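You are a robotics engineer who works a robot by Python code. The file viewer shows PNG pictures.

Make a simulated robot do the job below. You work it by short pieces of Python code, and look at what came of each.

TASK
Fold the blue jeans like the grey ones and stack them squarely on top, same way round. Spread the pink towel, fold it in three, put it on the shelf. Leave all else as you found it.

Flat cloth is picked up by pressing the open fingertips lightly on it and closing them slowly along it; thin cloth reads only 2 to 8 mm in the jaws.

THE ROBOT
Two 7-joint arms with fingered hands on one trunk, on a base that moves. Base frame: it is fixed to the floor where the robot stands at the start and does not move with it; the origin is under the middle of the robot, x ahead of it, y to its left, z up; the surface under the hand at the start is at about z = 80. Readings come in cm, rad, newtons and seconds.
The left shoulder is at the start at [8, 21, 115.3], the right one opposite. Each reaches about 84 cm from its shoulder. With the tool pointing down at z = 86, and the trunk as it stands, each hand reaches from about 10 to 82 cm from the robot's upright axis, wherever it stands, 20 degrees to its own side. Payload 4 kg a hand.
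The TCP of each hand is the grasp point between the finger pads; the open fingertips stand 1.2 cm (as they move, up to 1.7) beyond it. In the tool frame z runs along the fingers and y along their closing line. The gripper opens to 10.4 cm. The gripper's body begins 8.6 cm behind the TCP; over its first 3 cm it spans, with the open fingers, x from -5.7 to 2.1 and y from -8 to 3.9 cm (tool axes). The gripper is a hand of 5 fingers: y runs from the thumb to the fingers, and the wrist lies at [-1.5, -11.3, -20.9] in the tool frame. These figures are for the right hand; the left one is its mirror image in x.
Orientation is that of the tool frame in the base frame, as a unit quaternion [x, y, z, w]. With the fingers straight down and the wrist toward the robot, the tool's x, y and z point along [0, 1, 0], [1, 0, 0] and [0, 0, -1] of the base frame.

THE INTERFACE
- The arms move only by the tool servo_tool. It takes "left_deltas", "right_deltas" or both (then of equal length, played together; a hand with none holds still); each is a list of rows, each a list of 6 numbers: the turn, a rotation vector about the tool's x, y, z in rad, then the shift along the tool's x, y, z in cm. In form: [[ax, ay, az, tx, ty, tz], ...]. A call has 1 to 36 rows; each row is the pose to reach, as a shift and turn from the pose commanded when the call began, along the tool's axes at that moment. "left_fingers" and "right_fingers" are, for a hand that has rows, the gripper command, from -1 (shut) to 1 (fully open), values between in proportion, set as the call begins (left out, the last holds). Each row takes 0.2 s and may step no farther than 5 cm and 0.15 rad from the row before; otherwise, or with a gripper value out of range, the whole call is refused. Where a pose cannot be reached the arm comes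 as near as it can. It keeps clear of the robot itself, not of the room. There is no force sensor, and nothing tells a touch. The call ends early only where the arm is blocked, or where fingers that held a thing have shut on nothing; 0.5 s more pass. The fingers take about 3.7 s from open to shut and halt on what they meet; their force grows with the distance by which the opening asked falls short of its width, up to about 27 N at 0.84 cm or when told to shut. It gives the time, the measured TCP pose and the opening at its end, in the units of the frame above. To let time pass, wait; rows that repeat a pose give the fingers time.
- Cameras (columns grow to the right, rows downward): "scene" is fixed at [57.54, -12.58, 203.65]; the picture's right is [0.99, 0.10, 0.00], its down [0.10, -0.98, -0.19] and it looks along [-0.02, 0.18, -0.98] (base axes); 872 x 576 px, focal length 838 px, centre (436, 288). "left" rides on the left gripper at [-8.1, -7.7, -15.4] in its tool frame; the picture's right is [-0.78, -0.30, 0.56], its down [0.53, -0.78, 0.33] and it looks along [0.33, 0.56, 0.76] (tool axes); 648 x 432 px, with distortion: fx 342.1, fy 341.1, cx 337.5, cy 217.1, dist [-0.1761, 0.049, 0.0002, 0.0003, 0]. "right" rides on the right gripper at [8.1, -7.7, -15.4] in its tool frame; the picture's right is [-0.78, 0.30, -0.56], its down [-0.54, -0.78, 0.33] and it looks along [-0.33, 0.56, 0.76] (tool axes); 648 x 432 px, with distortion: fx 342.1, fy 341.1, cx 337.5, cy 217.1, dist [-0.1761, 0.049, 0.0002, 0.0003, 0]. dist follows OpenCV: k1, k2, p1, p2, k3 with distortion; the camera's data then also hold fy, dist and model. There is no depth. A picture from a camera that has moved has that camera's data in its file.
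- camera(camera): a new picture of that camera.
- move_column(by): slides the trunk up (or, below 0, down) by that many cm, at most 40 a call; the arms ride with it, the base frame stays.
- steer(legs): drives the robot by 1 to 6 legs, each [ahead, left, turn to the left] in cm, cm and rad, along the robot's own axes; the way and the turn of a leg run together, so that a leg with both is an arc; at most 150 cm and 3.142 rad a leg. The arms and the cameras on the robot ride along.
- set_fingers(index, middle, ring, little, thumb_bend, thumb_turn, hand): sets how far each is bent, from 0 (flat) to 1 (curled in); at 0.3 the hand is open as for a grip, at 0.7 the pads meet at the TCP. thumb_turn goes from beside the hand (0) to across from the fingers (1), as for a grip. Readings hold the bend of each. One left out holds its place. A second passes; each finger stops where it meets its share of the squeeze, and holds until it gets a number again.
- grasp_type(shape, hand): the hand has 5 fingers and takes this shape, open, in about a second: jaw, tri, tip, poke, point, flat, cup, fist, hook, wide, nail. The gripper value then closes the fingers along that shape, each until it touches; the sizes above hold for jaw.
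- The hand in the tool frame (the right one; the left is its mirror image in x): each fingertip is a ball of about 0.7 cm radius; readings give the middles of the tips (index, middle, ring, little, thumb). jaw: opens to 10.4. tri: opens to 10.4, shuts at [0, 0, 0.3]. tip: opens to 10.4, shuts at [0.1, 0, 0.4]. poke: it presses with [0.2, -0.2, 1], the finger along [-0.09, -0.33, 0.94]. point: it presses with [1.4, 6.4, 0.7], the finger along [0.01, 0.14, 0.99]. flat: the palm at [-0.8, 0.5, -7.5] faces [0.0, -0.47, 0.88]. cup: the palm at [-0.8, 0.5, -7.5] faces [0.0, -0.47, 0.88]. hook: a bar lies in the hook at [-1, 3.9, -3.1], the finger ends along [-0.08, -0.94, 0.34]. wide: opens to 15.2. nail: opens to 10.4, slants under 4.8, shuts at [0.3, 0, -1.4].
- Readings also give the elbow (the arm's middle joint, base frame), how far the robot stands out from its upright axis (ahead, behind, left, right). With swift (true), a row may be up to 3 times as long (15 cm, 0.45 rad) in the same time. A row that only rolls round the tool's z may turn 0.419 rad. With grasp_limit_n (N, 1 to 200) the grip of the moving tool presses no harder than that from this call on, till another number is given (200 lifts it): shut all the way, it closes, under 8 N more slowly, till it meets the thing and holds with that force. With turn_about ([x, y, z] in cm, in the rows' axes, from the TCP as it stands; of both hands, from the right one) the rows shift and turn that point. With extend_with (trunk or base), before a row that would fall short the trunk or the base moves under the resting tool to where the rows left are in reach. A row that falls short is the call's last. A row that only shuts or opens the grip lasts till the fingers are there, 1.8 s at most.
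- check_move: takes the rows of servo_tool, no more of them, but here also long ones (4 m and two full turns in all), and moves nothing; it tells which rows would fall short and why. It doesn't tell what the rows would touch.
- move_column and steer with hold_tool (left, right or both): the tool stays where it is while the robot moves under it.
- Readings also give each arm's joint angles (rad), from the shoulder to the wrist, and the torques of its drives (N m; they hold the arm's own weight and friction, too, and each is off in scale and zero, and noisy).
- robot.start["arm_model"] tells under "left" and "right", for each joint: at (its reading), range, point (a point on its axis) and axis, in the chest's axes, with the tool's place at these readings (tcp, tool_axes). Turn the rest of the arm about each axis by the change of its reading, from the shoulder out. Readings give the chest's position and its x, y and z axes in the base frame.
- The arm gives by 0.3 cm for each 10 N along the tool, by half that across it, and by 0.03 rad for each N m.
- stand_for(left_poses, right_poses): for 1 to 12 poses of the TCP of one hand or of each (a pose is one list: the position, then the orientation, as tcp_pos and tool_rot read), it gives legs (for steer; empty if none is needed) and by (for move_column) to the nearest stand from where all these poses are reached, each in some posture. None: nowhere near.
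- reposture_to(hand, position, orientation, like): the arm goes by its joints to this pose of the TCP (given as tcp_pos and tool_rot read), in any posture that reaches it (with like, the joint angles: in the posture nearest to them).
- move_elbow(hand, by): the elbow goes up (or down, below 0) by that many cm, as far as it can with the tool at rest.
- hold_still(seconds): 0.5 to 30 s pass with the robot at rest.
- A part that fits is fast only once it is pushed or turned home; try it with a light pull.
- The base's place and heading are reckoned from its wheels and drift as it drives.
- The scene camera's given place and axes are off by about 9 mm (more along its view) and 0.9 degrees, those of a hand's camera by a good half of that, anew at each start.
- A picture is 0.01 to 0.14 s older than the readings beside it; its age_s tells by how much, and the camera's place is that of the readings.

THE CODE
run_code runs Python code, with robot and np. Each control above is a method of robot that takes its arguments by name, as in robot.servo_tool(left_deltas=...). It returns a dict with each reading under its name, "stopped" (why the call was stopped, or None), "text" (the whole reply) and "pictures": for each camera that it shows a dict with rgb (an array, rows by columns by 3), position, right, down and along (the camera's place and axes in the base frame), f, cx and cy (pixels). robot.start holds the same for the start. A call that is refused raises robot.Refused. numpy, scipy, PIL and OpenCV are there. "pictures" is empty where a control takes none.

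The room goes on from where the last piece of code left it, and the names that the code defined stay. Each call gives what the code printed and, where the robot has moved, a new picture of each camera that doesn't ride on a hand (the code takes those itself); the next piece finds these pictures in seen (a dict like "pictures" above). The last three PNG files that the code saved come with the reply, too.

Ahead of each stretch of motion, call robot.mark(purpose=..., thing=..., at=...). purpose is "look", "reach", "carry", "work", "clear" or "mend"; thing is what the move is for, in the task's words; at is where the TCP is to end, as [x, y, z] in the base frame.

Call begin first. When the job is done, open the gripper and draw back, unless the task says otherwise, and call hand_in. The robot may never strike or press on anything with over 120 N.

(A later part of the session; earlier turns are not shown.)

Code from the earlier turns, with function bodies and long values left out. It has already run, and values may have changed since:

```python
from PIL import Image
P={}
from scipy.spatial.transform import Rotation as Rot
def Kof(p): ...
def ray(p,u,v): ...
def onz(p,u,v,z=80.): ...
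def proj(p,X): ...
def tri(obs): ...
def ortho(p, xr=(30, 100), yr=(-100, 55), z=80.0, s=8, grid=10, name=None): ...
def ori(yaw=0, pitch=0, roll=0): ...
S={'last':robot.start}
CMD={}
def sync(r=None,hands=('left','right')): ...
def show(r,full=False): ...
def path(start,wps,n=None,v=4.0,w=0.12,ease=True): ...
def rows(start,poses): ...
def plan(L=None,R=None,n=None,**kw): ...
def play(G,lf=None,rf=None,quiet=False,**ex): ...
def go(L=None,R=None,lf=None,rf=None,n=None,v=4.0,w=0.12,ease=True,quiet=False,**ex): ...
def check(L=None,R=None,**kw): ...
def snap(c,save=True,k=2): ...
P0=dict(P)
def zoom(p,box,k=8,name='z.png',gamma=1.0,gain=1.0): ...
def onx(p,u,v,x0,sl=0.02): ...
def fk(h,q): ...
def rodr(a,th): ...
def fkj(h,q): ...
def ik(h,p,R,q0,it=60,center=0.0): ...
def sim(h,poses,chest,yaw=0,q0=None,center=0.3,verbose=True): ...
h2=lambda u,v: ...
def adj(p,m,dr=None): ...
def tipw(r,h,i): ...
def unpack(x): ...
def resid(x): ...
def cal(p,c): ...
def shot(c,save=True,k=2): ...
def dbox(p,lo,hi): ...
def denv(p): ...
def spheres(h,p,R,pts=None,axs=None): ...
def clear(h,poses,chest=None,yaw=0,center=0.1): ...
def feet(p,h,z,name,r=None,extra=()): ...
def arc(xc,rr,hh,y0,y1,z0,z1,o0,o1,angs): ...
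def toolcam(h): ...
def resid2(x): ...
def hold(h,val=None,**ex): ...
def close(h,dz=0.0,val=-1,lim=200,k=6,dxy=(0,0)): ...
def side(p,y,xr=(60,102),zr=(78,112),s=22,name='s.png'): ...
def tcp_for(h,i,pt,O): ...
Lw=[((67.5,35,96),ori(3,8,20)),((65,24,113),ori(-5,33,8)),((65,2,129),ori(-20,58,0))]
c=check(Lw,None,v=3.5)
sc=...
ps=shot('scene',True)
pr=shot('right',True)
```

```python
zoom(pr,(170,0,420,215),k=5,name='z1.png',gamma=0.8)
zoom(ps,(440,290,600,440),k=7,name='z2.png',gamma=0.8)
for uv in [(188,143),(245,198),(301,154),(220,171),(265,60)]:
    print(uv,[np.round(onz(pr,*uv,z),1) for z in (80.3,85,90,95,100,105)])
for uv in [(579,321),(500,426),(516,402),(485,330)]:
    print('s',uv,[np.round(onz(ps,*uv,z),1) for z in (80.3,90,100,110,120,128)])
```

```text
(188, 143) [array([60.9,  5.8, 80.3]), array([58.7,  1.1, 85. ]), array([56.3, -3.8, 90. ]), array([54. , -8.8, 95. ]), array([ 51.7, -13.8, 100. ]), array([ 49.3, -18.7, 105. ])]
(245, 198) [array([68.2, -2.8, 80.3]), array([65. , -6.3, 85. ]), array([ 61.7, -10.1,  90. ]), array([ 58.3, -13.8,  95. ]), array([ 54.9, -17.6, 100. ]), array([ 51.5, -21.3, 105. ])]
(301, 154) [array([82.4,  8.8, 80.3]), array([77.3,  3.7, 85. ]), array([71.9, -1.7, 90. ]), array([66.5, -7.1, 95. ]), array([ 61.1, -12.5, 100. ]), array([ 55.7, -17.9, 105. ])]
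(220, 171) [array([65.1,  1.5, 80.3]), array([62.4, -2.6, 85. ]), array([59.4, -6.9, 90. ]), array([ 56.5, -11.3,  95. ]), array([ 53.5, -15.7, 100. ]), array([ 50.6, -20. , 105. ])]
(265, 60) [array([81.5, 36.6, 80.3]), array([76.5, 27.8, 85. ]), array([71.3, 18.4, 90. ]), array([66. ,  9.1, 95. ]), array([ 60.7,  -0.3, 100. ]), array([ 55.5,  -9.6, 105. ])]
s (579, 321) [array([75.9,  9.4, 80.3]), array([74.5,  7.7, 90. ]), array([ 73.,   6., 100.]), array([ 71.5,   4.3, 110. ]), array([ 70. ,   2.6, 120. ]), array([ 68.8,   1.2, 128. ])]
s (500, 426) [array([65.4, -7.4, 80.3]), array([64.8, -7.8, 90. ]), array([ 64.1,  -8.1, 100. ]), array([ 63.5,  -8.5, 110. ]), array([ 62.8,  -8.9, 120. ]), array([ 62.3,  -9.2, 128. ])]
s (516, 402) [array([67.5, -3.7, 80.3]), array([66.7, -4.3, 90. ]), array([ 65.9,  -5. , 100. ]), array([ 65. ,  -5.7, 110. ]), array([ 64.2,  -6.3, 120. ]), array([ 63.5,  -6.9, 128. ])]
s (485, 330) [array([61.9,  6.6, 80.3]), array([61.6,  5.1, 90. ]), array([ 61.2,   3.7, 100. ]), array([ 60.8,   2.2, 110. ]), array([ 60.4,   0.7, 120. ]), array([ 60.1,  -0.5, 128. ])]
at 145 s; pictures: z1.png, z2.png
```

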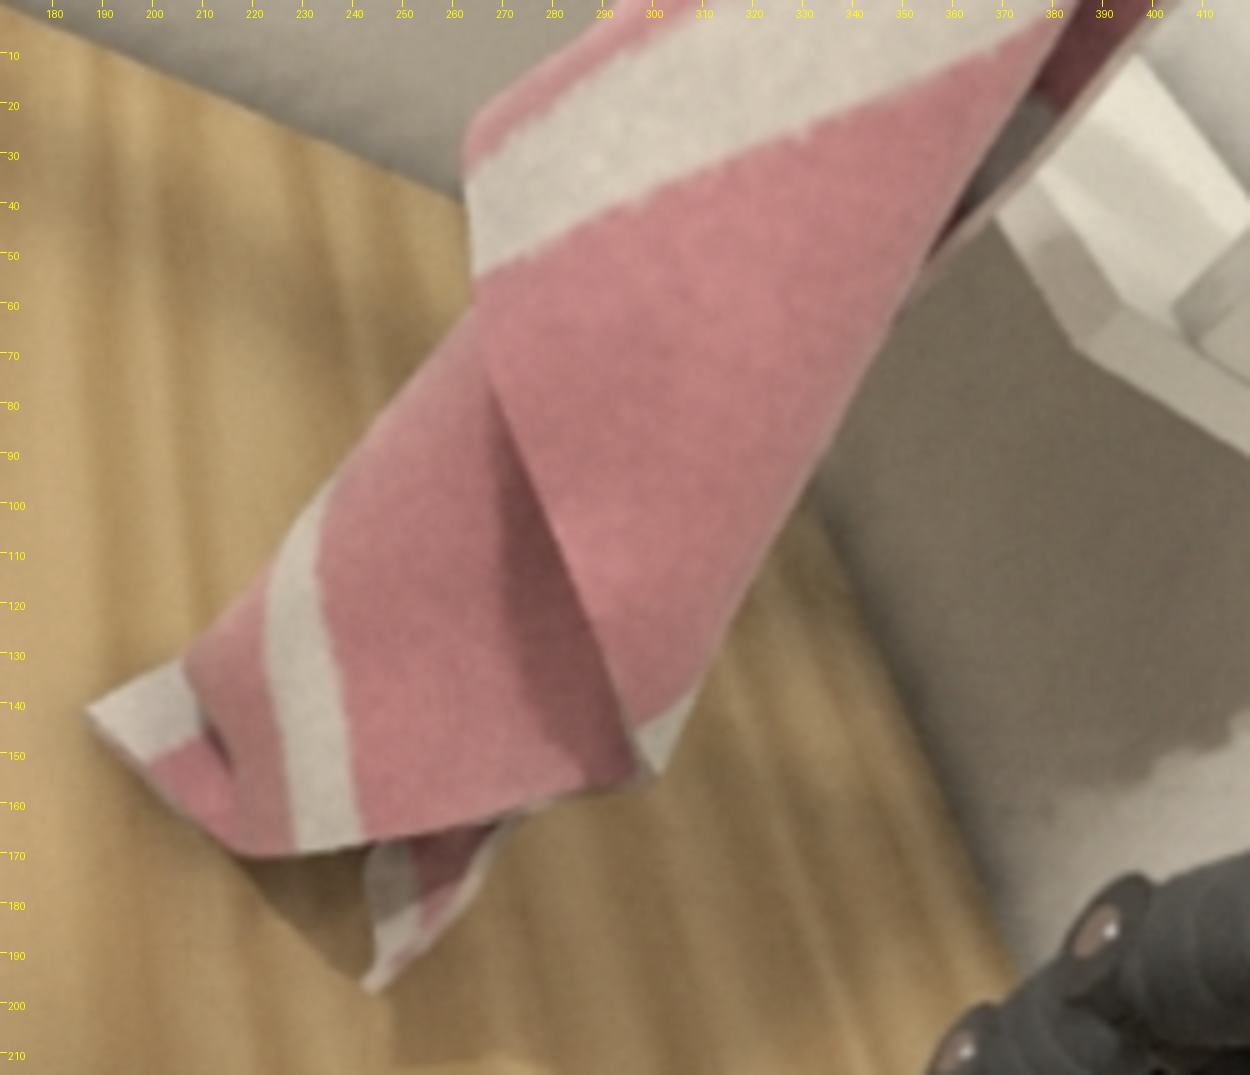

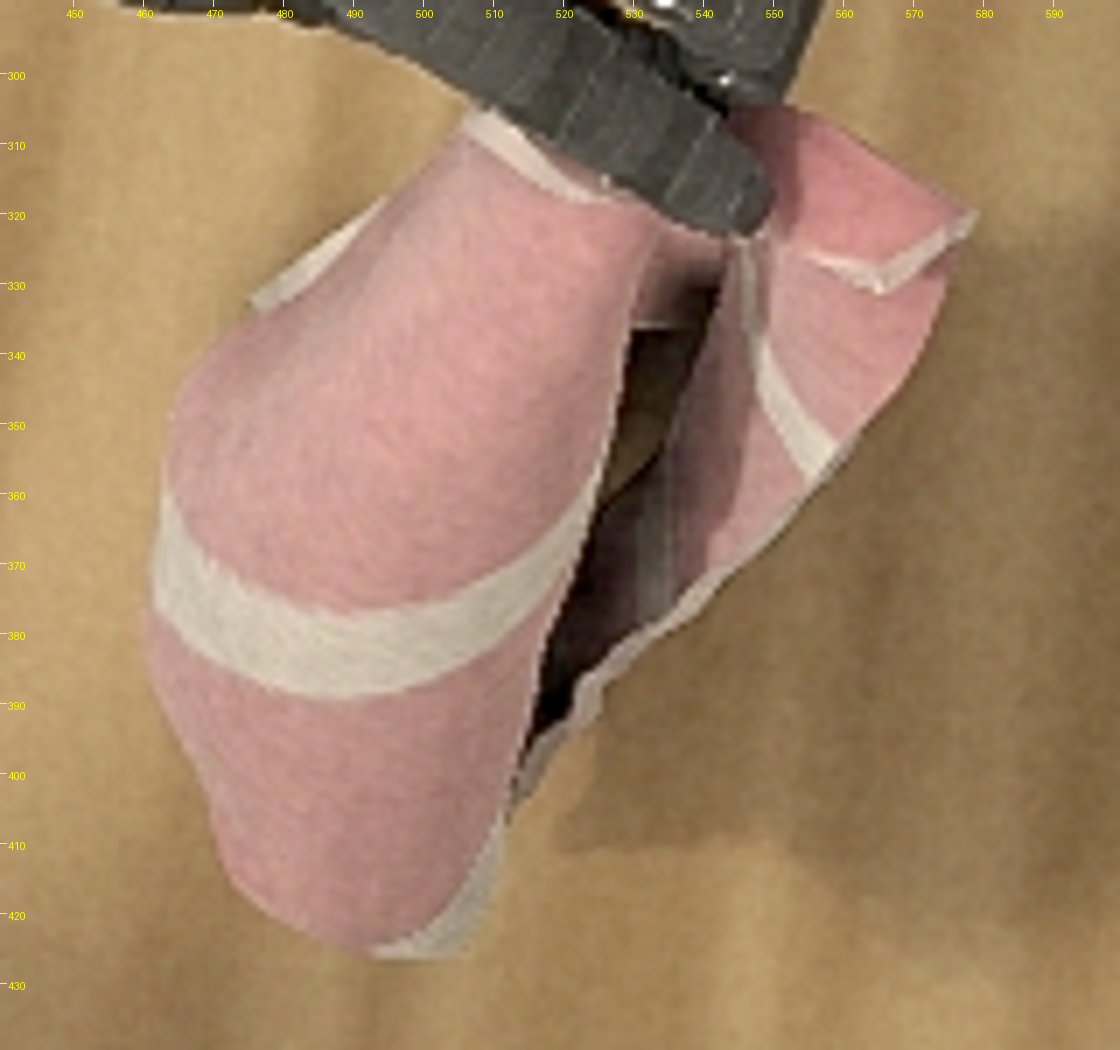

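```python
def ispic(v): return isinstance(v,dict) and 'rgb' in v
for k,v in list(globals().items()):
    if ispic(v): print(k, v['rgb'].shape, np.round(v['position'],1), {a:b for a,b in v.items() if a in('time_s','age_s')})
    elif isinstance(v,dict) and v and all(ispic(x) for x in v.values()): print('dict',k,{a:np.round(b['position'],1).tolist() for a,b in v.items()})
    elif isinstance(v,list) and v and all(ispic(x) for x in v): print('list',k,len(v))
print(S.keys())
import os; print(sorted(os.listdir('.'),key=os.path.getmtime)[-20:])
```

```text
dict seen {'scene': [57.5, -12.6, 203.6]}
dict P {'scene': [57.5, -12.6, 203.6], 'left': [46.0, 0.3, 130.7], 'right': [44.6, -29.7, 115.9]}
p (432, 648, 3) [ 40.5 -32.2 127.8] {'age_s': 0.039}
dict P0 {'scene': [57.5, -12.6, 203.6], 'left': [37.1, 27.2, 118.0], 'right': [40.7, -1.3, 111.5]}
PR1 (432, 648, 3) [ 40.5 -32.2 127.8] {'age_s': 0.039}
ps (576, 872, 3) [ 57.1 -12.1 205.6] {'age_s': 0.02}
PS2 (576, 872, 3) [ 57.5 -12.6 203.6] {'age_s': 0.027}
PL2 (432, 648, 3) [ 52.8   5.8 118. ] {'age_s': 0.019}
PR2 (432, 648, 3) [ 55.9 -53.6 127.7] {'age_s': 0.03}
cs (576, 872, 3) [ 57.1 -12.1 205.6] {'age_s': 0.045}
pl (432, 648, 3) [ 46.3   0.2 130.4] {'age_s': 0.015}
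pr (432, 648, 3) [ 44.5 -29.1 115.4] {'age_s': 0.017}
sc (576, 872, 3) [ 57.1 -12.1 205.6] {'age_s': 0.02}
PRa (432, 648, 3) [ 48.3 -65.4 106.2] {'age_s': 0.033}
PRb (432, 648, 3) [ 48.9 -62.7  99.2] {'age_s': 0.013}
dict TC {'left': [-8.1, -7.7, -15.4], 'right': [8.1, -7.7, -15.4]}
p1 (432, 648, 3) [66.7 27.2 91.4] {'age_s': 0.029}
PL5 (432, 648, 3) [ 55.5 -41.5 106.5] {'age_s': 0.024}
PR5 (432, 648, 3) [ 49.9 -65.3 106.7] {'age_s': 0.035}
PR7 (432, 648, 3) [ 64.5 -62.1 118.1] {'age_s': 0.04}
PL7 (432, 648, 3) [ 56.4  10.8 112.3] {'age_s': 0.029}
prev (432, 648, 3) [ 59.6 -58.5 100. ] {'age_s': 0.027}
PR6 (432, 648, 3) [ 59.6 -58.5 100. ] {'age_s': 0.027}
PR8 (432, 648, 3) [ 61.4 -56.8 115.3] {'age_s': 0.041}
cl0 (432, 648, 3) [ 37.   27.2 117.6] {'age_s': 0.037}
cl2 (432, 648, 3) [ 52.7   5.8 117.6] {'age_s': 0.019}
list Ls 31
list pw 2
dict_keys(['last'])
['now.json', 'printed.txt', 'o3.png', 'o1.png', 'z3.png', 's.png', 'o2.png', 'z.png', 'scene.png', 'left.png', 'pics', 'right.png', 'z1.png', 'z2.png', '.new', '.shown', '.mark', '.link']
at 145 s; pictures: none, as the robot has not moved
```

```python
print(sorted(os.listdir('pics'),key=lambda f:os.path.getmtime('pics/'+f))[-14:])
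a=np.hstack([P['right']['rgb'][0:260,140:440],pr['rgb'][0:260,140:440]])
Image.fromarray(a).resize((1500,650),Image.BICUBIC).save('z1.png')
a=np.hstack([P['scene']['rgb'][280:450,440:600],ps['rgb'][280:450,440:600]])
Image.fromarray(a).resize((1280,680),Image.BICUBIC).save('z2.png')
ortho(cal(P0['scene'],'scene') if 'cal' in globals() else P0['scene'],(45,100),(-30,45),80.5,s=14,grid=10,name='z3.png')
```

```text
['182_scene.json', '215_scene.json', '140_scene.json', '232_scene.json', '268_left.json', '133_right.png', '001_scene.json', '255_left.json', '268_left.png', '000_right.json', '203_left.png', '008_right.png', '092_scene.json', '045_right.png']
at 145 s; pictures: z1.png, z2.png, z3.png
```

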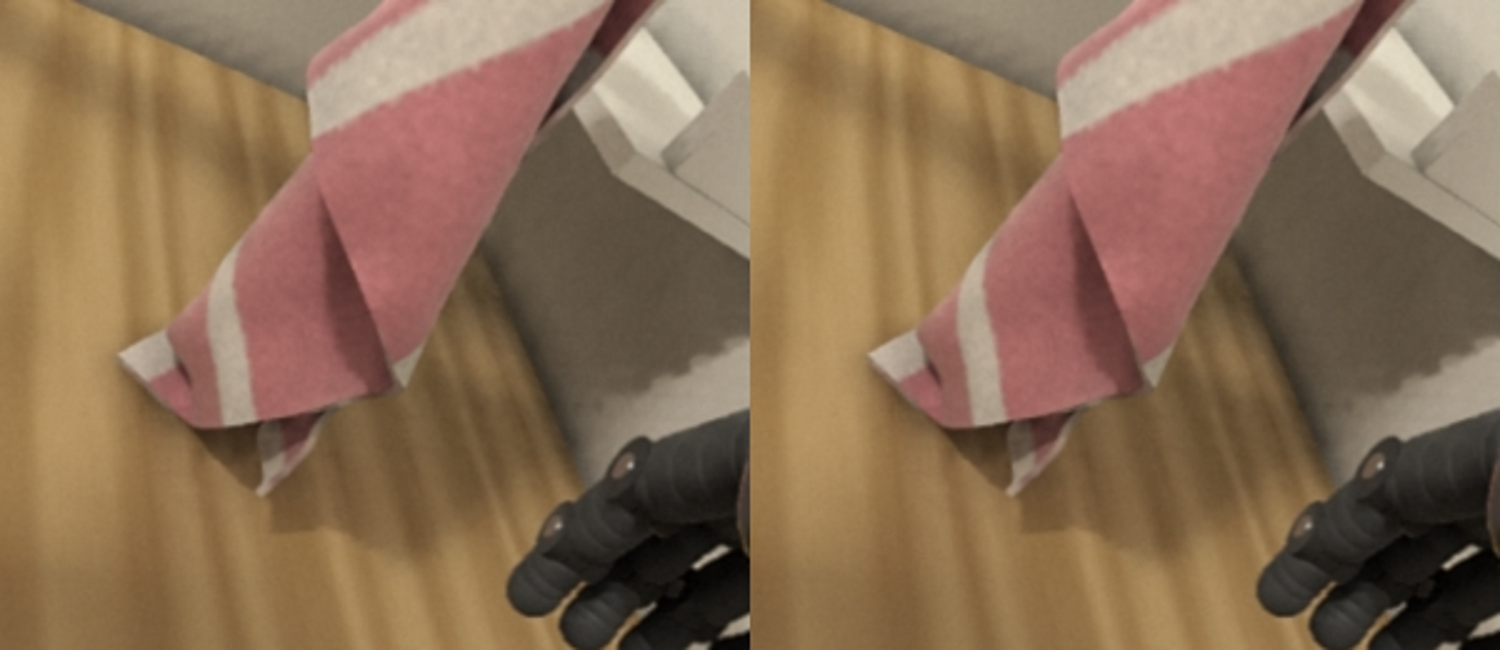

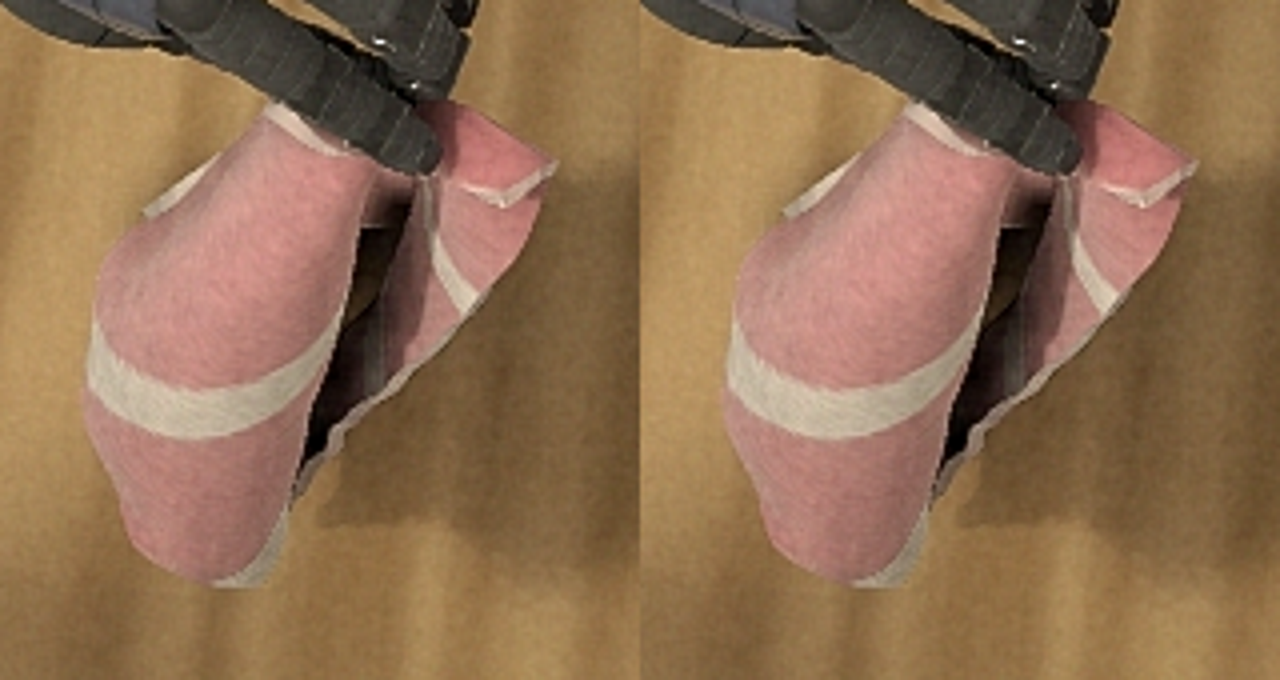

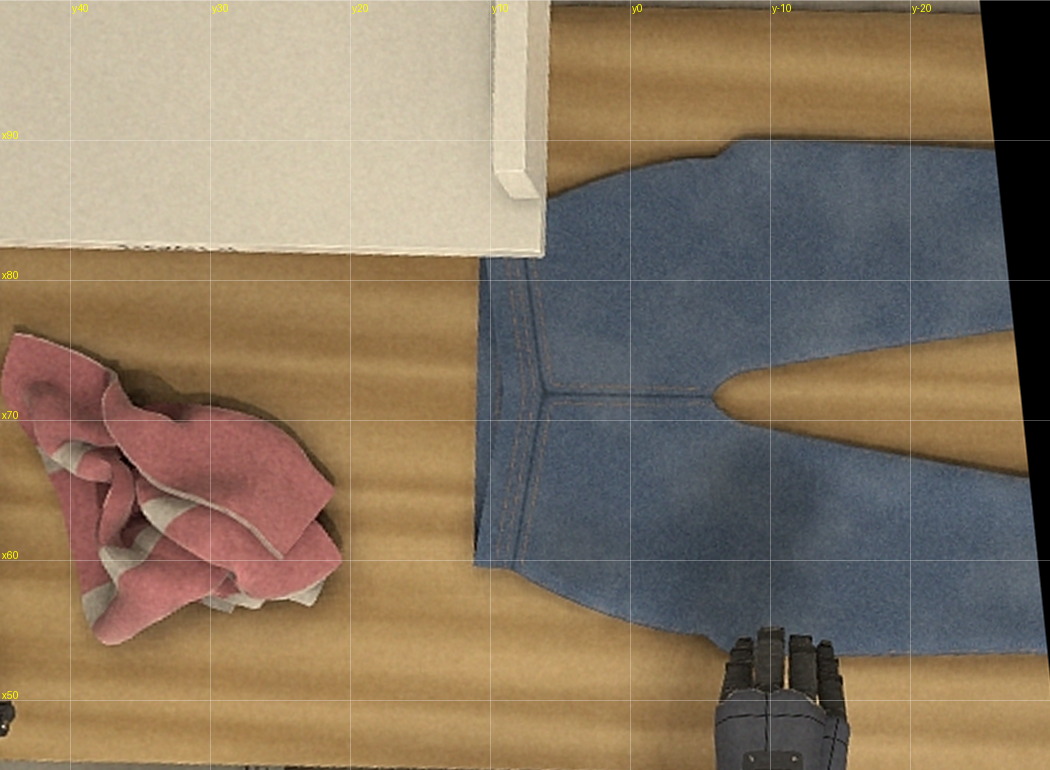

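```python
fs=sorted(f for f in os.listdir('pics') if f.endswith('.png'))
print(fs[-45:])
import json
for f in fs[-45:]:
    j=json.load(open('pics/'+f[:-4]+'.json')) if os.path.exists('pics/'+f[:-4]+'.json') else None
    if j: print(f, np.round(j.get('position',[0,0,0]),1), end=' | ')
```

```text
['196_scene.png', '199_left.png', '200_right.png', '201_scene.png', '203_left.png', '204_right.png', '205_scene.png', '208_left.png', '209_right.png', '210_scene.png', '213_left.png', '214_right.png', '215_scene.png', '217_right.png', '219_left.png', '220_right.png', '221_scene.png', '224_right.png', '226_left.png', '227_right.png', '228_scene.png', '230_left.png', '231_right.png', '232_scene.png', '236_left.png', '237_right.png', '238_scene.png', '240_left.png', '241_right.png', '242_scene.png', '245_scene.png', '247_left.png', '248_right.png', '249_scene.png', '253_left.png', '255_left.png', '256_scene.png', '260_scene.png', '263_left.png', '264_right.png', '265_scene.png', '266_scene.png', '267_scene.png', '268_left.png', '269_right.png']
196_scene.png [ 57.5 -12.6 203.6] | 199_left.png [ 56.4  10.8 112.7] | 200_right.png [ 60.6 -58.9  97.5] | 201_scene.png [ 57.5 -12.6 203.6] | 203_left.png [ 56.4  10.7 112.7] | 204_right.png [ 59.2 -59.  100.4] | 205_scene.png [ 57.5 -12.6 203.6] | 208_left.png [ 56.4  10.7 112.7] | 209_right.png [ 64.1 -62.5 118.7] | 210_scene.png [ 57.5 -12.6 203.6] | 213_left.png [ 56.4  10.8 112.7] | 214_right.png [ 60.3 -54.4  99. ] | 215_scene.png [ 57.5 -12.6 203.6] | 217_right.png [ 60.3 -51.3  98.5] | 219_left.png [ 56.4  10.7 112.7] | 220_right.png [ 60.9 -57.2 115.8] | 221_scene.png [ 57.5 -12.6 203.6] | 224_right.png [ 58.7 -59.5  95.1] | 226_left.png [ 56.4  10.7 112.7] | 227_right.png [ 58.6 -55.3  95. ] | 228_scene.png [ 57.5 -12.6 203.6] |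 230_left.png [ 56.4  10.7 112.7] | 231_right.png [ 61.  -57.3 115.9] | 232_scene.png [ 57.5 -12.6 203.6] | 236_left.png [ 56.3  10.8 112.7] | 237_right.png [ 61.8 -56.6 103.8] | 238_scene.png [ 57.5 -12.6 203.6] | 240_left.png [ 56.4  10.7 112.7] | 241_right.png [ 58.8 -54.8 116.2] | 242_scene.png [ 57.5 -12.6 203.6] | 245_scene.png [ 57.5 -12.6 203.6] | 247_left.png [67.2 26.8 95.3] | 248_right.png [ 44.6 -29.8 115.8] | 249_scene.png [ 57.5 -12.6 203.6] | 253_left.png [66.8 27.  91.8] | 255_left.png [65.4 25.9 97.4] | 256_scene.png [ 57.5 -12.6 203.6] | 260_scene.png [ 57.5 -12.6 203.6] | 263_left.png [ 45.9   0.3 130.7] | 264_right.png [ 44.6 -29.7 115.9] | 265_scene.png [ 57.5 -12.6 203.6] | 266_scene.png [ 57.5 -12.6 203.6] | 267_scene.png [ 57.5 -12.6 203.6] | 268_left.png [ 46.    0.3 130.7] | 269_right.png [ 44.6 -29.7 115.9] |
at 145 s; pictures: none, as the robot has not moved
```

```python
ims=[Image.open('pics/'+f).convert('RGB') for f in ('247_left.png','253_left.png','255_left.png','268_left.png')]
print([i.size for i in ims])
W=Image.new('RGB',(1600,1200))
for i,im in enumerate(ims):
    k=im.width/648
    W.paste(im.crop((int(200*k),int(130*k),int(600*k),int(430*k))).resize((800,600),Image.BICUBIC),(800*(i%2),600*(i//2)))
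W.save('z1.png')
ims=[Image.open('pics/'+f).convert('RGB') for f in ('245_scene.png','249_scene.png','256_scene.png','260_scene.png')]
W=Image.new('RGB',(1600,1200))
for i,im in enumerate(ims):
    k=im.width/872
    b=(380,60,680,285) if i<3 else (380,220,680,445)
    W.paste(im.crop([int(x*k) for x in b]).resize((800,600),Image.BICUBIC),(800*(i%2),600*(i//2)))
W.save('z2.png')
```

```text
[(648, 432), (648, 432), (648, 432), (648, 432)]
at 145 s; pictures: z1.png, z2.png
```

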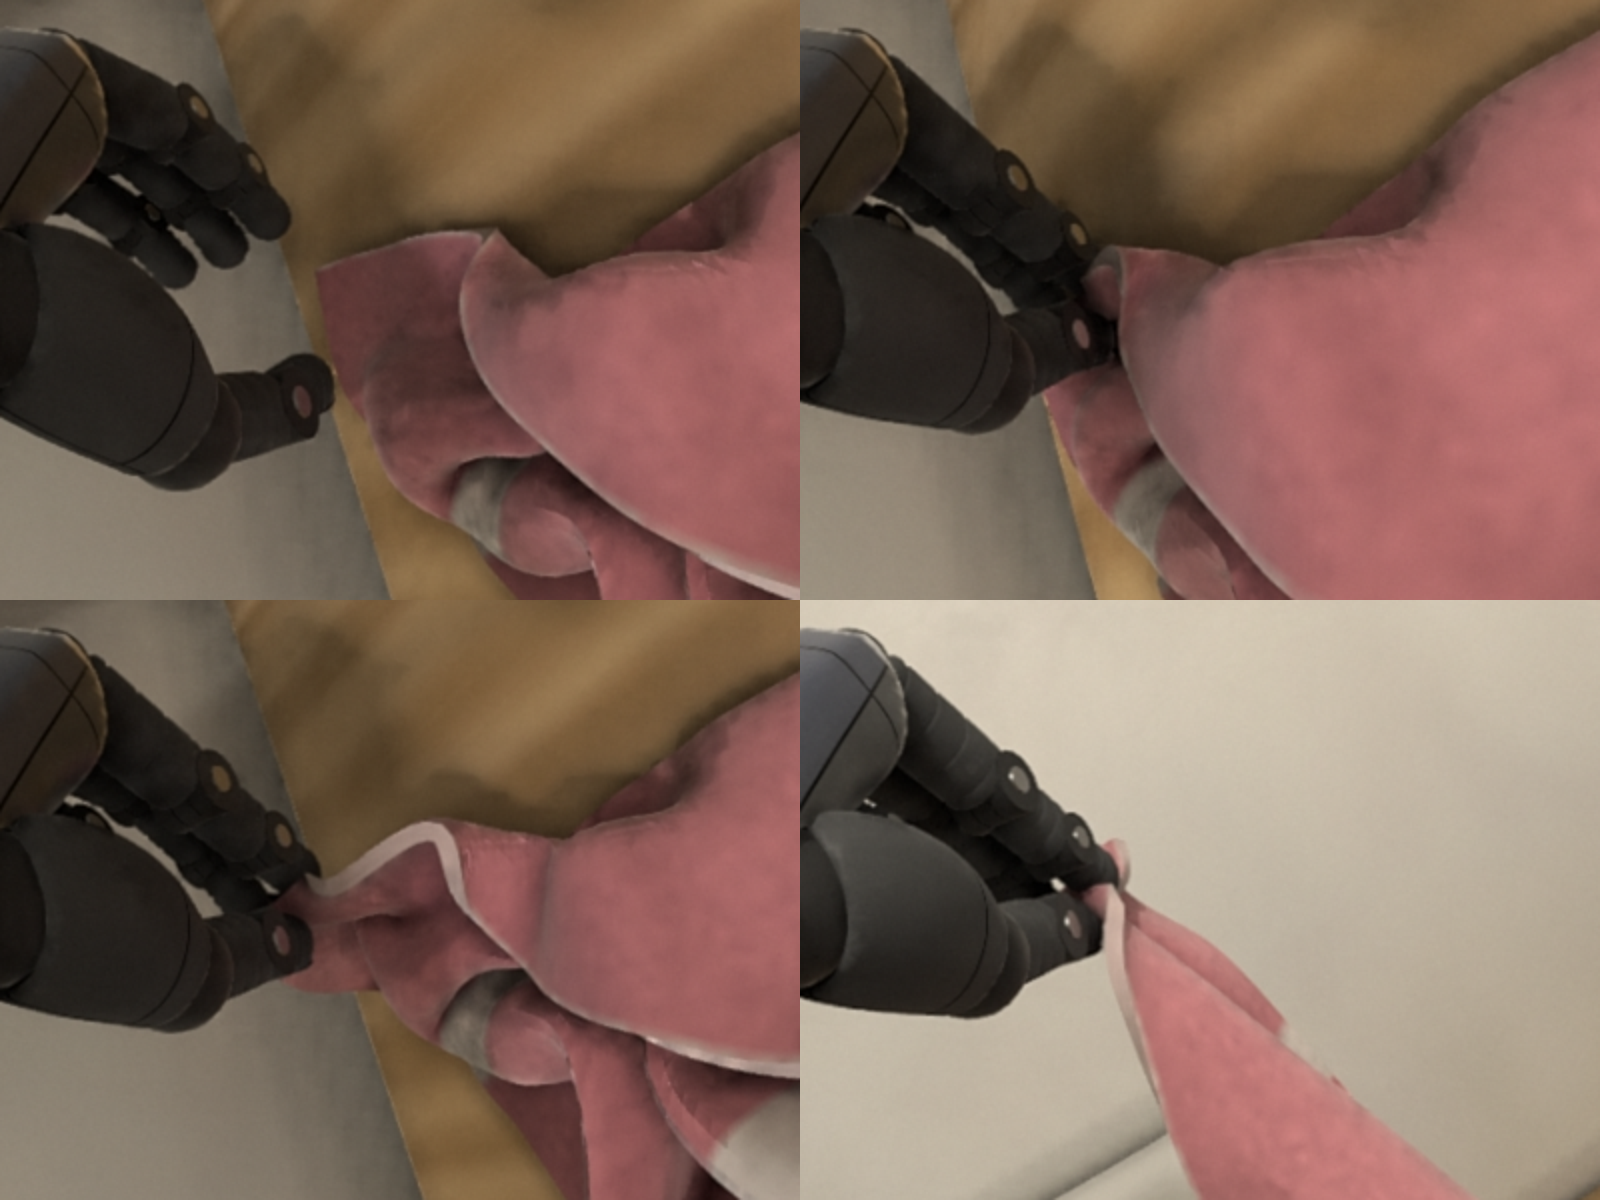

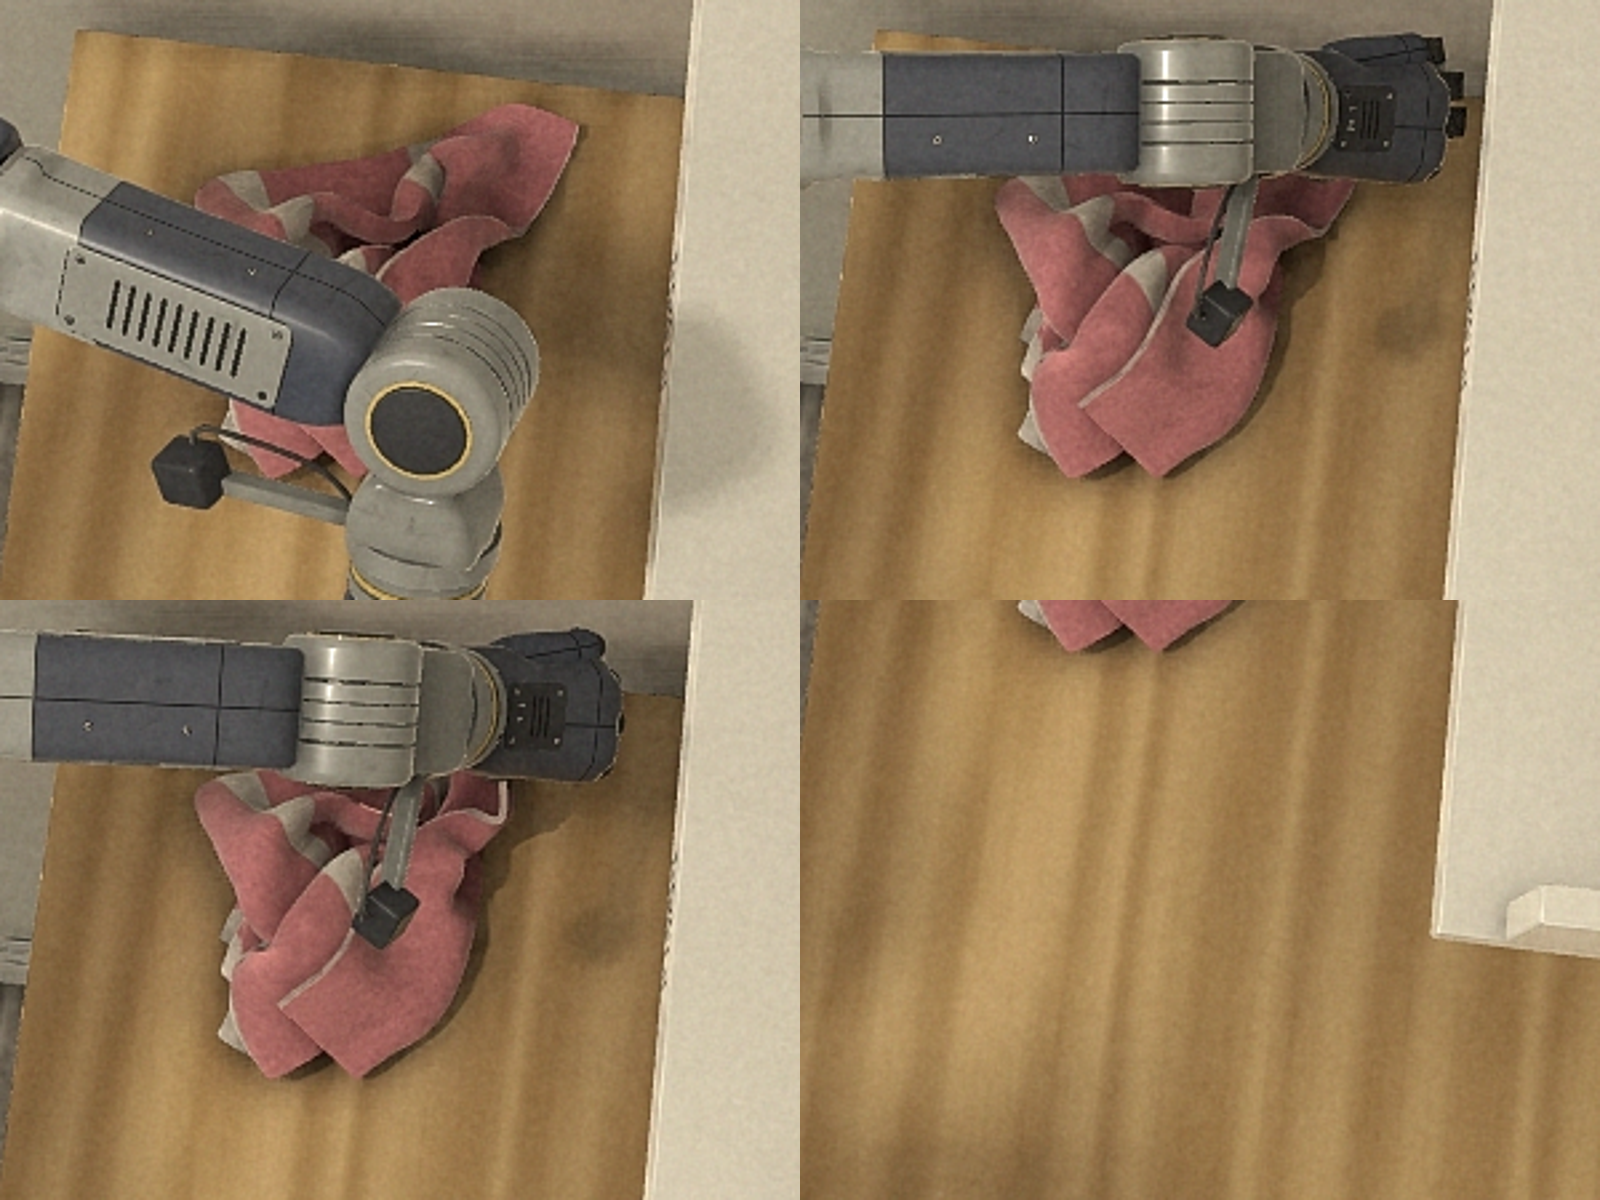

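```python
for O in [(10,0,60),(10,15,55),(0,20,45),(-10,20,60),(20,10,45)]:
    print(O)
    c=check(R=[(np.array([66,-16,90.]),ori(*O)),(np.array([67,-4,85.]),ori(*O))])
```

```text
(10, 0, 60)
14 rows: every row is in reach
right fingertips at the last pose, as now bent (base frame): [[70.0, -2.8, 85.4], [70.1, -3.6, 83.9], [70.3, -4.7, 82.7], [70.9, -6.5, 81.9], [63.5, -4.4, 84.9]]
(10, 15, 55)
13 rows: every row is in reach
right fingertips at the last pose, as now bent (base frame): [[69.8, -2.8, 86.2], [70.3, -3.7, 84.8], [70.8, -4.8, 83.7], [71.6, -6.7, 83.2], [63.6, -4.3, 84.0]]
(0, 20, 45)
12 rows: every row is in reach
right fingertips at the last pose, as now bent (base frame): [[69.9, -3.3, 86.3], [70.3, -4.5, 85.2], [70.6, -5.9, 84.3], [71.0, -7.9, 84.2], [63.7, -3.8, 83.7]]
(-10, 20, 60)
14 rows: every row is in reach
right fingertips at the last pose, as now bent (base frame): [[69.9, -3.9, 86.5], [70.3, -4.8, 85.1], [70.5, -5.9, 83.9], [70.7, -7.9, 83.3], [63.8, -3.2, 83.7]]
(20, 10, 45)
11 rows: every row is in reach
right fingertips at the last pose, as now bent (base frame): [[69.6, -2.3, 85.8], [70.2, -3.3, 84.6], [70.9, -4.5, 83.7], [71.9, -6.3, 83.5], [63.7, -5.0, 84.2]]
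at 145 s; pictures: scene
```

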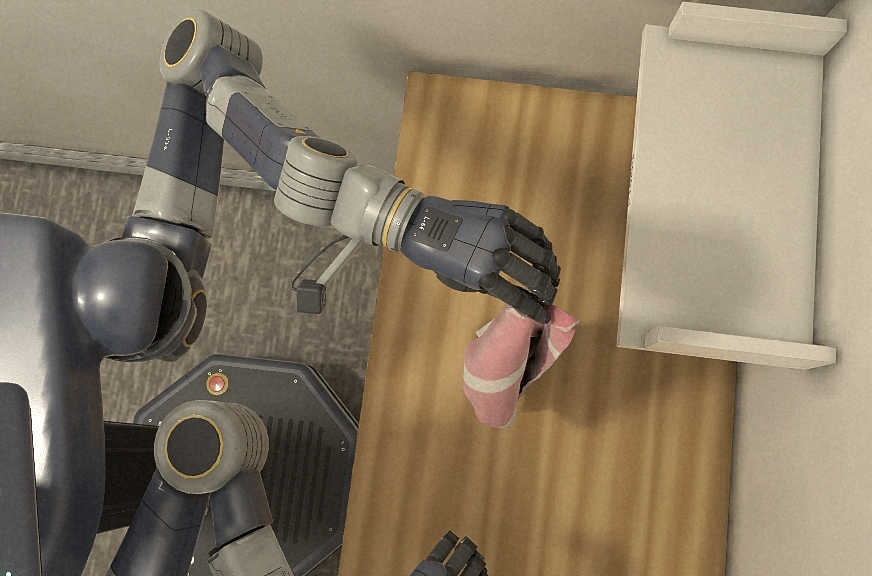

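```python
print({k:(v if k!='text' else '...') for k,v in c.items()})
A=np.array
chest=A(S['last']['chest position'])
Rw=[(A([66,-16,90.]),ori(10,5,58)),(A([67,-4,85.]),ori(10,5,58)),(A([60,-24,100.]),ori(0,5,35)),(A([50,-38,113.]),ori(-10,0,10)),(A([50,-22,97.]),ori(-10,0,10)),(A([50,-9,84.]),ori(-10,0,10))]
G=path(CMD['right'],Rw)
_=sim('right',G[::3]+[G[-1]],chest,center=0.1)
c=check(R=Rw)
Lw=[(A([65,2,129.]),None),(A([65,2,129.]),None),(A([80,-15,122.]),ori(-20,45,0)),(A([92,-38,113.]),ori(-20,30,0)),(A([92,-22,97.]),ori(-10,25,0)),(A([92,-9,84.]),ori(0,15,0))]
c=check(L=Lw)
clear('left',path(CMD['left'],Lw))
```

```text
{'stopped': None, 'text': '...', 'every row is in reach': '', 'right fingertips at the last pose, as now bent (base frame)': [[69.6, -2.3, 85.8], [70.2, -3.3, 84.6], [70.9, -4.5, 83.7], [71.9, -6.3, 83.5], [63.7, -5.0, 84.2]], 'pictures': {}}
   right [ 58.6 -25.  102.4] err 0.0 marg 0.25 q [-1.13  1.81  1.55  2.06 -0.92 -1.76 -1.78] elb [ 34. -15. 123.] wr [ 50.6 -39.7 119.4]
   right [ 60.4 -24.5 100.4] err 0.0 marg 0.25 q [-1.03  1.78  1.68  1.98 -0.83 -1.75 -1.66] elb [ 37. -16. 122.] wr [ 52.9 -40.6 116.3]
   right [ 62.2 -23.3  97.9] err 0.0 marg 0.27 q [-0.96  1.7   1.79  1.9  -0.69 -1.74 -1.48] elb [ 39. -17. 120.] wr [ 55.  -40.9 112.3]
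   right [ 64.  -21.1  95. ] err 0.0 marg 0.29 q [-0.94  1.55  1.87  1.8  -0.48 -1.72 -1.23] elb [ 40. -17. 116.] wr [ 56.5 -40.1 107.4]
   right [ 65.4 -17.9  91.7] err 0.0 marg 0.36 q [-1.    1.33  1.88  1.7  -0.17 -1.65 -0.89] elb [ 38. -16. 109.] wr [ 57.2 -38.  101.7]
   right [ 66.5 -11.1  87.6] err 0.0 marg 0.62 q [-1.17  1.08  1.78  1.52  0.14 -1.39 -0.58] elb [ 32. -17. 102.] wr [ 57.8 -31.5  96.4]
   right [66.9 -4.4 85.3] err 0.0 marg 0.58 q [-1.28  0.94  1.61  1.38  0.23 -1.09 -0.41] elb [ 28. -18.  98.] wr [ 57.7 -24.2  94.8]
   right [ 64.6 -11.8  90.7] err 0.0 marg 0.50 q [-1.36  0.84  1.44  1.76  0.07 -1.28 -0.13] elb [ 26. -20.  95.] wr [ 53.7 -29.  103.1]
   right [ 60.8 -22.4  98.6] err 0.0 marg 0.30 q [-1.21  0.91  1.25  2.13 -0.18 -1.71 -0.14] elb [ 30. -19.  97.] wr [ 48.3 -36.3 113.5]
   right [ 55.5 -31.  106.3] err 0.0 marg 0.28 q [-1.26  1.75  1.19  2.29 -1.16 -1.64 -0.79] elb [ 31. -13. 120.] wr [ 42.7 -40.5 124.1]
   right [ 50.3 -37.6 112.6] err 0.0 marg 0.25 q [-1.28  1.91  0.76  2.24 -1.7  -1.72 -0.86] elb [ 30. -14. 124.] wr [ 38.  -42.  132.6]
   right [ 50.  -35.2 110.2] err 0.0 marg 0.28 q [-1.41  1.76  0.79  2.28 -1.68 -1.66 -0.72] elb [ 27. -12. 120.] wr [ 37.9 -38.3 130.6]
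   right [ 50.  -27.1 102.1] err 0.0 marg 0.20 q [-1.67  1.27  1.01  2.33 -1.34 -1.62 -0.26] elb [ 19. -14. 106.] wr [ 37.9 -30.2 122.5]
   right [ 50.  -20.2  95.2] err 0.0 marg 0.16 q [-1.71  0.71  0.93  2.2  -0.97 -1.77  0.32] elb [ 19. -24.  92.] wr [ 37.9 -23.3 115.6]
   right [ 50.  -14.9  89.9] err 0.0 marg 0.19 q [-1.46  0.42  0.51  2.02 -0.73 -1.82  0.78] elb [ 24. -31.  87.] wr [ 37.9 -17.9 110.2]
   right [ 50.  -10.3  85.3] err 0.0 marg 0.27 q [-1.31  0.37  0.25  1.82 -0.65 -1.73  1.03] elb [ 25. -33.  87.] wr [ 37.9 -13.4 105.7]
   right [50. -9. 84.] err 0.0 marg 0.29 q [-1.24  0.37  0.14  1.76 -0.62 -1.71  1.1 ] elb [ 26. -33.  87.] wr [ 37.9 -12.1 104.3]
47 rows: right hand would fall short: row 18, 19, 20, 21, 22, 23, 24, 25, 26, 27, 28, 29, 30, 31, 32, 33, 34, 35, 36 (row 18: the arm would meet the robot's body; short by 2.2 cm and 0.035 rad; another posture of the arm reaches the last pose; with extend_with the robot looks for a place from which the rows are in reach)
right fingertips at the last pose, as now bent (base frame): [[53.2, -8.9, 83.7], [52.9, -10.6, 83.4], [52.6, -12.2, 83.5], [52.6, -14.0, 84.5], [46.5, -8.4, 83.7]]
29 rows: every row is in reach
left fingertips at the last pose, as now bent (base frame): [[92.3, -9.7, 83.8], [91.8, -8.0, 83.7], [91.8, -6.3, 84.1], [91.6, -4.8, 85.3], [91.2, -8.7, 83.6]]
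left ik err 0.0 marg 0.23 {'shelf': (3.9, 'wrist', 28), 'sideR': (4.9, 'wrist', 28), 'wallB': (2.2, 'fing', 28), 'table': (6.0, 'thumb', 28)}
at 145 s; pictures: scene
```

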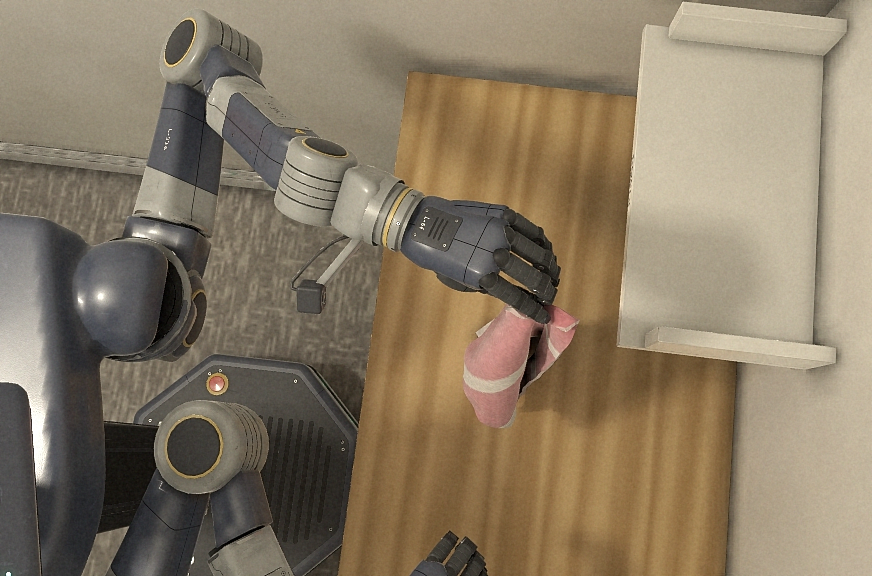

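```python
q0=A(S['last']['right_joint angles'])
def jpath(h,qa,qb,n=10):
    for s in np.linspace(0,1,n+1):
        q=qa+(qb-qa)*s; pp,RR,pts,axs=fkj(h,q); pp=pp+chest; pts=pts+chest; R=Rot.from_matrix(RR)
        sp=spheres(h,pp,R,pts); low=min(sp,key=lambda t:denv(t[0])['table']-t[1])
        print('  %.1f tcp'%s,pp.round(0),'elb',pts[3].round(0),'wr',pts[5].round(0),'cam',sp[0][0].round(0),'table clr %.1f'%(denv(low[0])['table']-low[1]),low[2])
for tp,O in [((66,-16,90.),(10,5,58)),((66,-20,93.),(10,5,58))]:
  for seed in ([0.6,1.0,-0.8,1.7,-1,-1,1],[1.0,1.3,-1.4,1.7,0,-1,0],[0.3,0.7,-0.4,1.7,-1,-1,1],[1.0,1.3,-1.4,1.7,1,-0.5,-1],[1.0,1.3,-1.4,1.7,-1,0.5,2]):
    q,err,m,pts=ik('right',A(tp)-chest,ori(*O),A(seed,float))
    print(tp,'err %.1f m %.2f'%(err,m),q.round(2),'elb',(pts[3]+chest).round(0))
q,err,m,pts=ik('right',A((66,-16,90.))-chest,ori(10,5,58),A([0.6,1.0,-0.8,1.7,-1,-1,1.]))
jpath('right',q0,q)
```

```text
(66, -16, 90.0) err 0.0 m 0.93 [ 0.46  0.39 -0.81  1.64  1.   -0.91  0.42] elb [ 32. -48.  87.]
(66, -16, 90.0) err 0.0 m 0.93 [ 0.57  0.45 -0.97  1.64  1.04 -0.85  0.47] elb [ 33. -50.  88.]
(66, -16, 90.0) err 0.0 m 0.93 [ 0.18  0.32 -0.44  1.64  0.94 -1.01  0.34] elb [ 31. -44.  86.]
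(66, -16, 90.0) err 0.0 m 0.93 [ 0.64  0.5  -1.09  1.64  1.07 -0.8   0.51] elb [ 33. -52.  89.]
(66, -16, 90.0) err 0.0 m 0.00 [ 0.67  1.36 -2.    1.64 -0.52 -0.07  3.  ] elb [ 46. -62. 110.]
(66, -20, 93.0) err 0.0 m 0.86 [ 0.52  0.41 -0.73  1.7   1.06 -1.06  0.41] elb [ 32. -48.  87.]
(66, -20, 93.0) err 0.0 m 0.86 [ 0.66  0.48 -0.92  1.7   1.11 -0.99  0.45] elb [ 33. -51.  88.]
(66, -20, 93.0) err 0.0 m 0.84 [ 0.25  0.35 -0.37  1.7   0.98 -1.16  0.34] elb [ 32. -45.  87.]
(66, -20, 93.0) err 0.0 m 0.86 [ 0.77  0.57 -1.11  1.7   1.17 -0.89  0.51] elb [ 33. -54.  90.]
(66, -20, 93.0) err 0.0 m 0.00 [ 0.8   1.44 -1.97  1.7  -0.49  0.02  3.  ] elb [ 43. -65. 112.]
  0.0 tcp [ 58. -25. 103.] elb [ 34. -14. 118.] wr [ 50. -39. 120.] cam [ 44. -30. 116.] table clr 25.2 thumb
  0.1 tcp [ 65. -31. 109.] elb [ 38. -16. 114.] wr [ 50. -42. 124.] cam [ 49. -31. 119.] table clr 28.1 elbow
  0.2 tcp [ 70. -36. 115.] elb [ 42. -19. 110.] wr [ 50. -43. 127.] cam [ 52. -32. 121.] table clr 23.4 elbow
  0.3 tcp [ 73. -37. 120.] elb [ 45. -23. 106.] wr [ 51. -42. 128.] cam [ 55. -32. 123.] table clr 19.2 elbow
  0.4 tcp [ 75. -36. 123.] elb [ 46. -28. 102.] wr [ 52. -41. 129.] cam [ 56. -31. 124.] table clr 15.4 elbow
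  0.5 tcp [ 76. -32. 122.] elb [ 47. -33.  99.] wr [ 54. -39. 127.] cam [ 57. -29. 123.] table clr 11.9 elbow
  0.6 tcp [ 77. -29. 117.] elb [ 45. -38.  95.] wr [ 56. -38. 124.] cam [ 58. -27. 120.] table clr 8.8 elbow
  0.7 tcp [ 76. -25. 110.] elb [ 43. -42.  93.] wr [ 58. -37. 119.] cam [ 58. -26. 116.] table clr 6.1 elbow
  0.8 tcp [ 74. -22. 102.] elb [ 40. -45.  90.] wr [ 59. -37. 112.] cam [ 58. -26. 112.] table clr 4.6 elbow
  0.9 tcp [ 70. -19.  95.] elb [ 36. -47.  89.] wr [ 59. -37. 106.] cam [ 58. -26. 108.] table clr 5.1 elbow
  1.0 tcp [ 66. -16.  90.] elb [ 32. -48.  87.] wr [ 57. -36.  99.] cam [ 59. -26. 104.] table clr 6.5 fore
at 145 s; pictures: none, as the robot has not moved
```

```python
def swivel(h,p,R,q,target,ch=None,it=200):
    # null-space descent of the elbow toward a target point
    ch=chest if ch is None else ch; q=A(q,float); p=A(p,float)-ch; t=A(target,float)-ch
    for k in range(it):
        q,err,m,pts=ik(h,p,R,q,it=8)
        pp,RR,pts,axs=fkj(h,q); J=np.vstack([np.cross(axs,pp-pts).T/30,axs.T]); n=np.linalg.svd(J)[2][-1]
        de=sum(n[i]*np.cross(axs[i],pts[3]-pts[i]) for i in range(3)); g=de@(t-pts[3])/(de@de+1e-6)
        q=q+n*np.clip(g*0.3,-.05,.05)
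    return ik(h,p,R,q)
tp=A((66,-17,91.)); Opre=ori(10,5,58)
for tg in [(36,-58,93),(38,-64,100),(40,-68,108)]:
    q,err,m,pts=swivel('right',tp,Opre,[0.64,0.5,-1.09,1.64,1.07,-0.8,0.51],tg)
    print(tg,'err %.1f m %.2f'%(err,m),q.round(2),(pts[3]+chest).round(0)); jpath('right',q0,q,n=8)
```

```text
(36, -58, 93) err 0.0 m 0.91 [ 0.8   0.74 -1.42  1.66  1.19 -0.61  0.67] [ 36. -58.  93.]
  0.0 tcp [ 58. -25. 103.] elb [ 34. -14. 118.] wr [ 50. -39. 120.] cam [ 44. -30. 116.] table clr 25.2 thumb
  0.1 tcp [ 68. -35. 115.] elb [ 40. -17. 114.] wr [ 49. -43. 127.] cam [ 50. -33. 122.] table clr 27.9 elbow
  0.2 tcp [ 71. -39. 127.] elb [ 46. -23. 110.] wr [ 48. -43. 132.] cam [ 53. -34. 128.] table clr 23.6 elbow
  0.4 tcp [ 71. -37. 136.] elb [ 49. -30. 106.] wr [ 48. -41. 134.] cam [ 54. -31. 131.] table clr 19.8 elbow
  0.5 tcp [ 72. -29. 136.] elb [ 50. -37. 103.] wr [ 50. -37. 133.] cam [ 54. -27. 130.] table clr 16.4 elbow
  0.6 tcp [ 74. -22. 127.] elb [ 49. -44. 100.] wr [ 54. -35. 128.] cam [ 55. -24. 125.] table clr 13.4 elbow
  0.8 tcp [ 74. -18. 114.] elb [ 46. -51.  97.] wr [ 57. -34. 120.] cam [ 56. -23. 118.] table clr 10.8 elbow
  0.9 tcp [ 71. -17. 101.] elb [ 41. -55.  95.] wr [ 59. -36. 110.] cam [ 57. -24. 112.] table clr 8.7 elbow
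  1.0 tcp [ 66. -17.  91.] elb [ 36. -58.  93.] wr [ 57. -37. 100.] cam [ 59. -27. 105.] table clr 8.6 elbow
(38, -64, 100) err 0.0 m 0.89 [ 0.8   1.02 -1.67  1.66  1.27 -0.35  0.86] [ 40. -62. 100.]
  0.0 tcp [ 58. -25. 103.] elb [ 34. -14. 118.] wr [ 50. -39. 120.] cam [ 44. -30. 116.] table clr 25.2 thumb
  0.1 tcp [ 68. -35. 117.] elb [ 40. -17. 115.] wr [ 49. -43. 128.] cam [ 50. -33. 123.] table clr 28.8 elbow
  0.2 tcp [ 70. -40. 133.] elb [ 46. -23. 112.] wr [ 46. -43. 134.] cam [ 52. -33. 131.] table clr 25.5 elbow
  0.4 tcp [ 68. -35. 144.] elb [ 50. -29. 109.] wr [ 45. -39. 137.] cam [ 51. -29. 136.] table clr 22.8 elbow
  0.5 tcp [ 67. -24. 144.] elb [ 52. -37. 107.] wr [ 47. -34. 136.] cam [ 51. -24. 135.] table clr 20.3 elbow
  0.6 tcp [ 69. -15. 135.] elb [ 51. -45. 105.] wr [ 51. -31. 131.] cam [ 51. -20. 128.] table clr 18.2 elbow
  0.8 tcp [ 70. -11. 119.] elb [ 49. -52. 103.] wr [ 56. -30. 123.] cam [ 53. -19. 121.] table clr 16.4 elbow
  0.9 tcp [ 69. -13. 104.] elb [ 45. -58. 101.] wr [ 58. -33. 112.] cam [ 55. -22. 114.] table clr 14.7 elbow
  1.0 tcp [ 66. -17.  91.] elb [ 40. -62. 100.] wr [ 57. -37. 100.] cam [ 59. -27. 105.] table clr 9.2 fing
(40, -68, 108) err 0.0 m 0.70 [ 0.75  1.25 -1.87  1.66  1.14 -0.13  1.22] [ 43. -63. 107.]
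  0.0 tcp [ 58. -25. 103.] elb [ 34. -14. 118.] wr [ 50. -39. 120.] cam [ 44. -30. 116.] table clr 25.2 thumb
  0.1 tcp [ 68. -35. 119.] elb [ 40. -17. 116.] wr [ 48. -43. 129.] cam [ 50. -33. 125.] table clr 29.7 elbow
  0.2 tcp [ 68. -40. 137.] elb [ 46. -22. 114.] wr [ 45. -43. 136.] cam [ 51. -33. 134.] table clr 27.2 elbow
  0.4 tcp [ 64. -34. 150.] elb [ 50. -29. 112.] wr [ 43. -38. 139.] cam [ 48. -28. 140.] table clr 25.3 elbow
  0.5 tcp [ 61. -21. 151.] elb [ 53. -36. 110.] wr [ 44. -32. 139.] cam [ 46. -21. 139.] table clr 23.7 elbow
  0.6 tcp [ 62. -10. 140.] elb [ 53. -44. 109.] wr [ 48. -27. 133.] cam [ 47. -16. 131.] table clr 22.5 elbow
  0.8 tcp [ 66.  -6. 123.] elb [ 51. -52. 108.] wr [ 53. -26. 124.] cam [ 49. -15. 123.] table clr 21.5 elbow
  0.9 tcp [ 67.  -9. 106.] elb [ 48. -58. 107.] wr [ 57. -30. 112.] cam [ 54. -19. 115.] table clr 20.7 elbow
  1.0 tcp [ 66. -17.  91.] elb [ 43. -63. 107.] wr [ 57. -37. 100.] cam [ 59. -27. 105.] table clr 9.2 fing
at 145 s; pictures: none, as the robot has not moved
```

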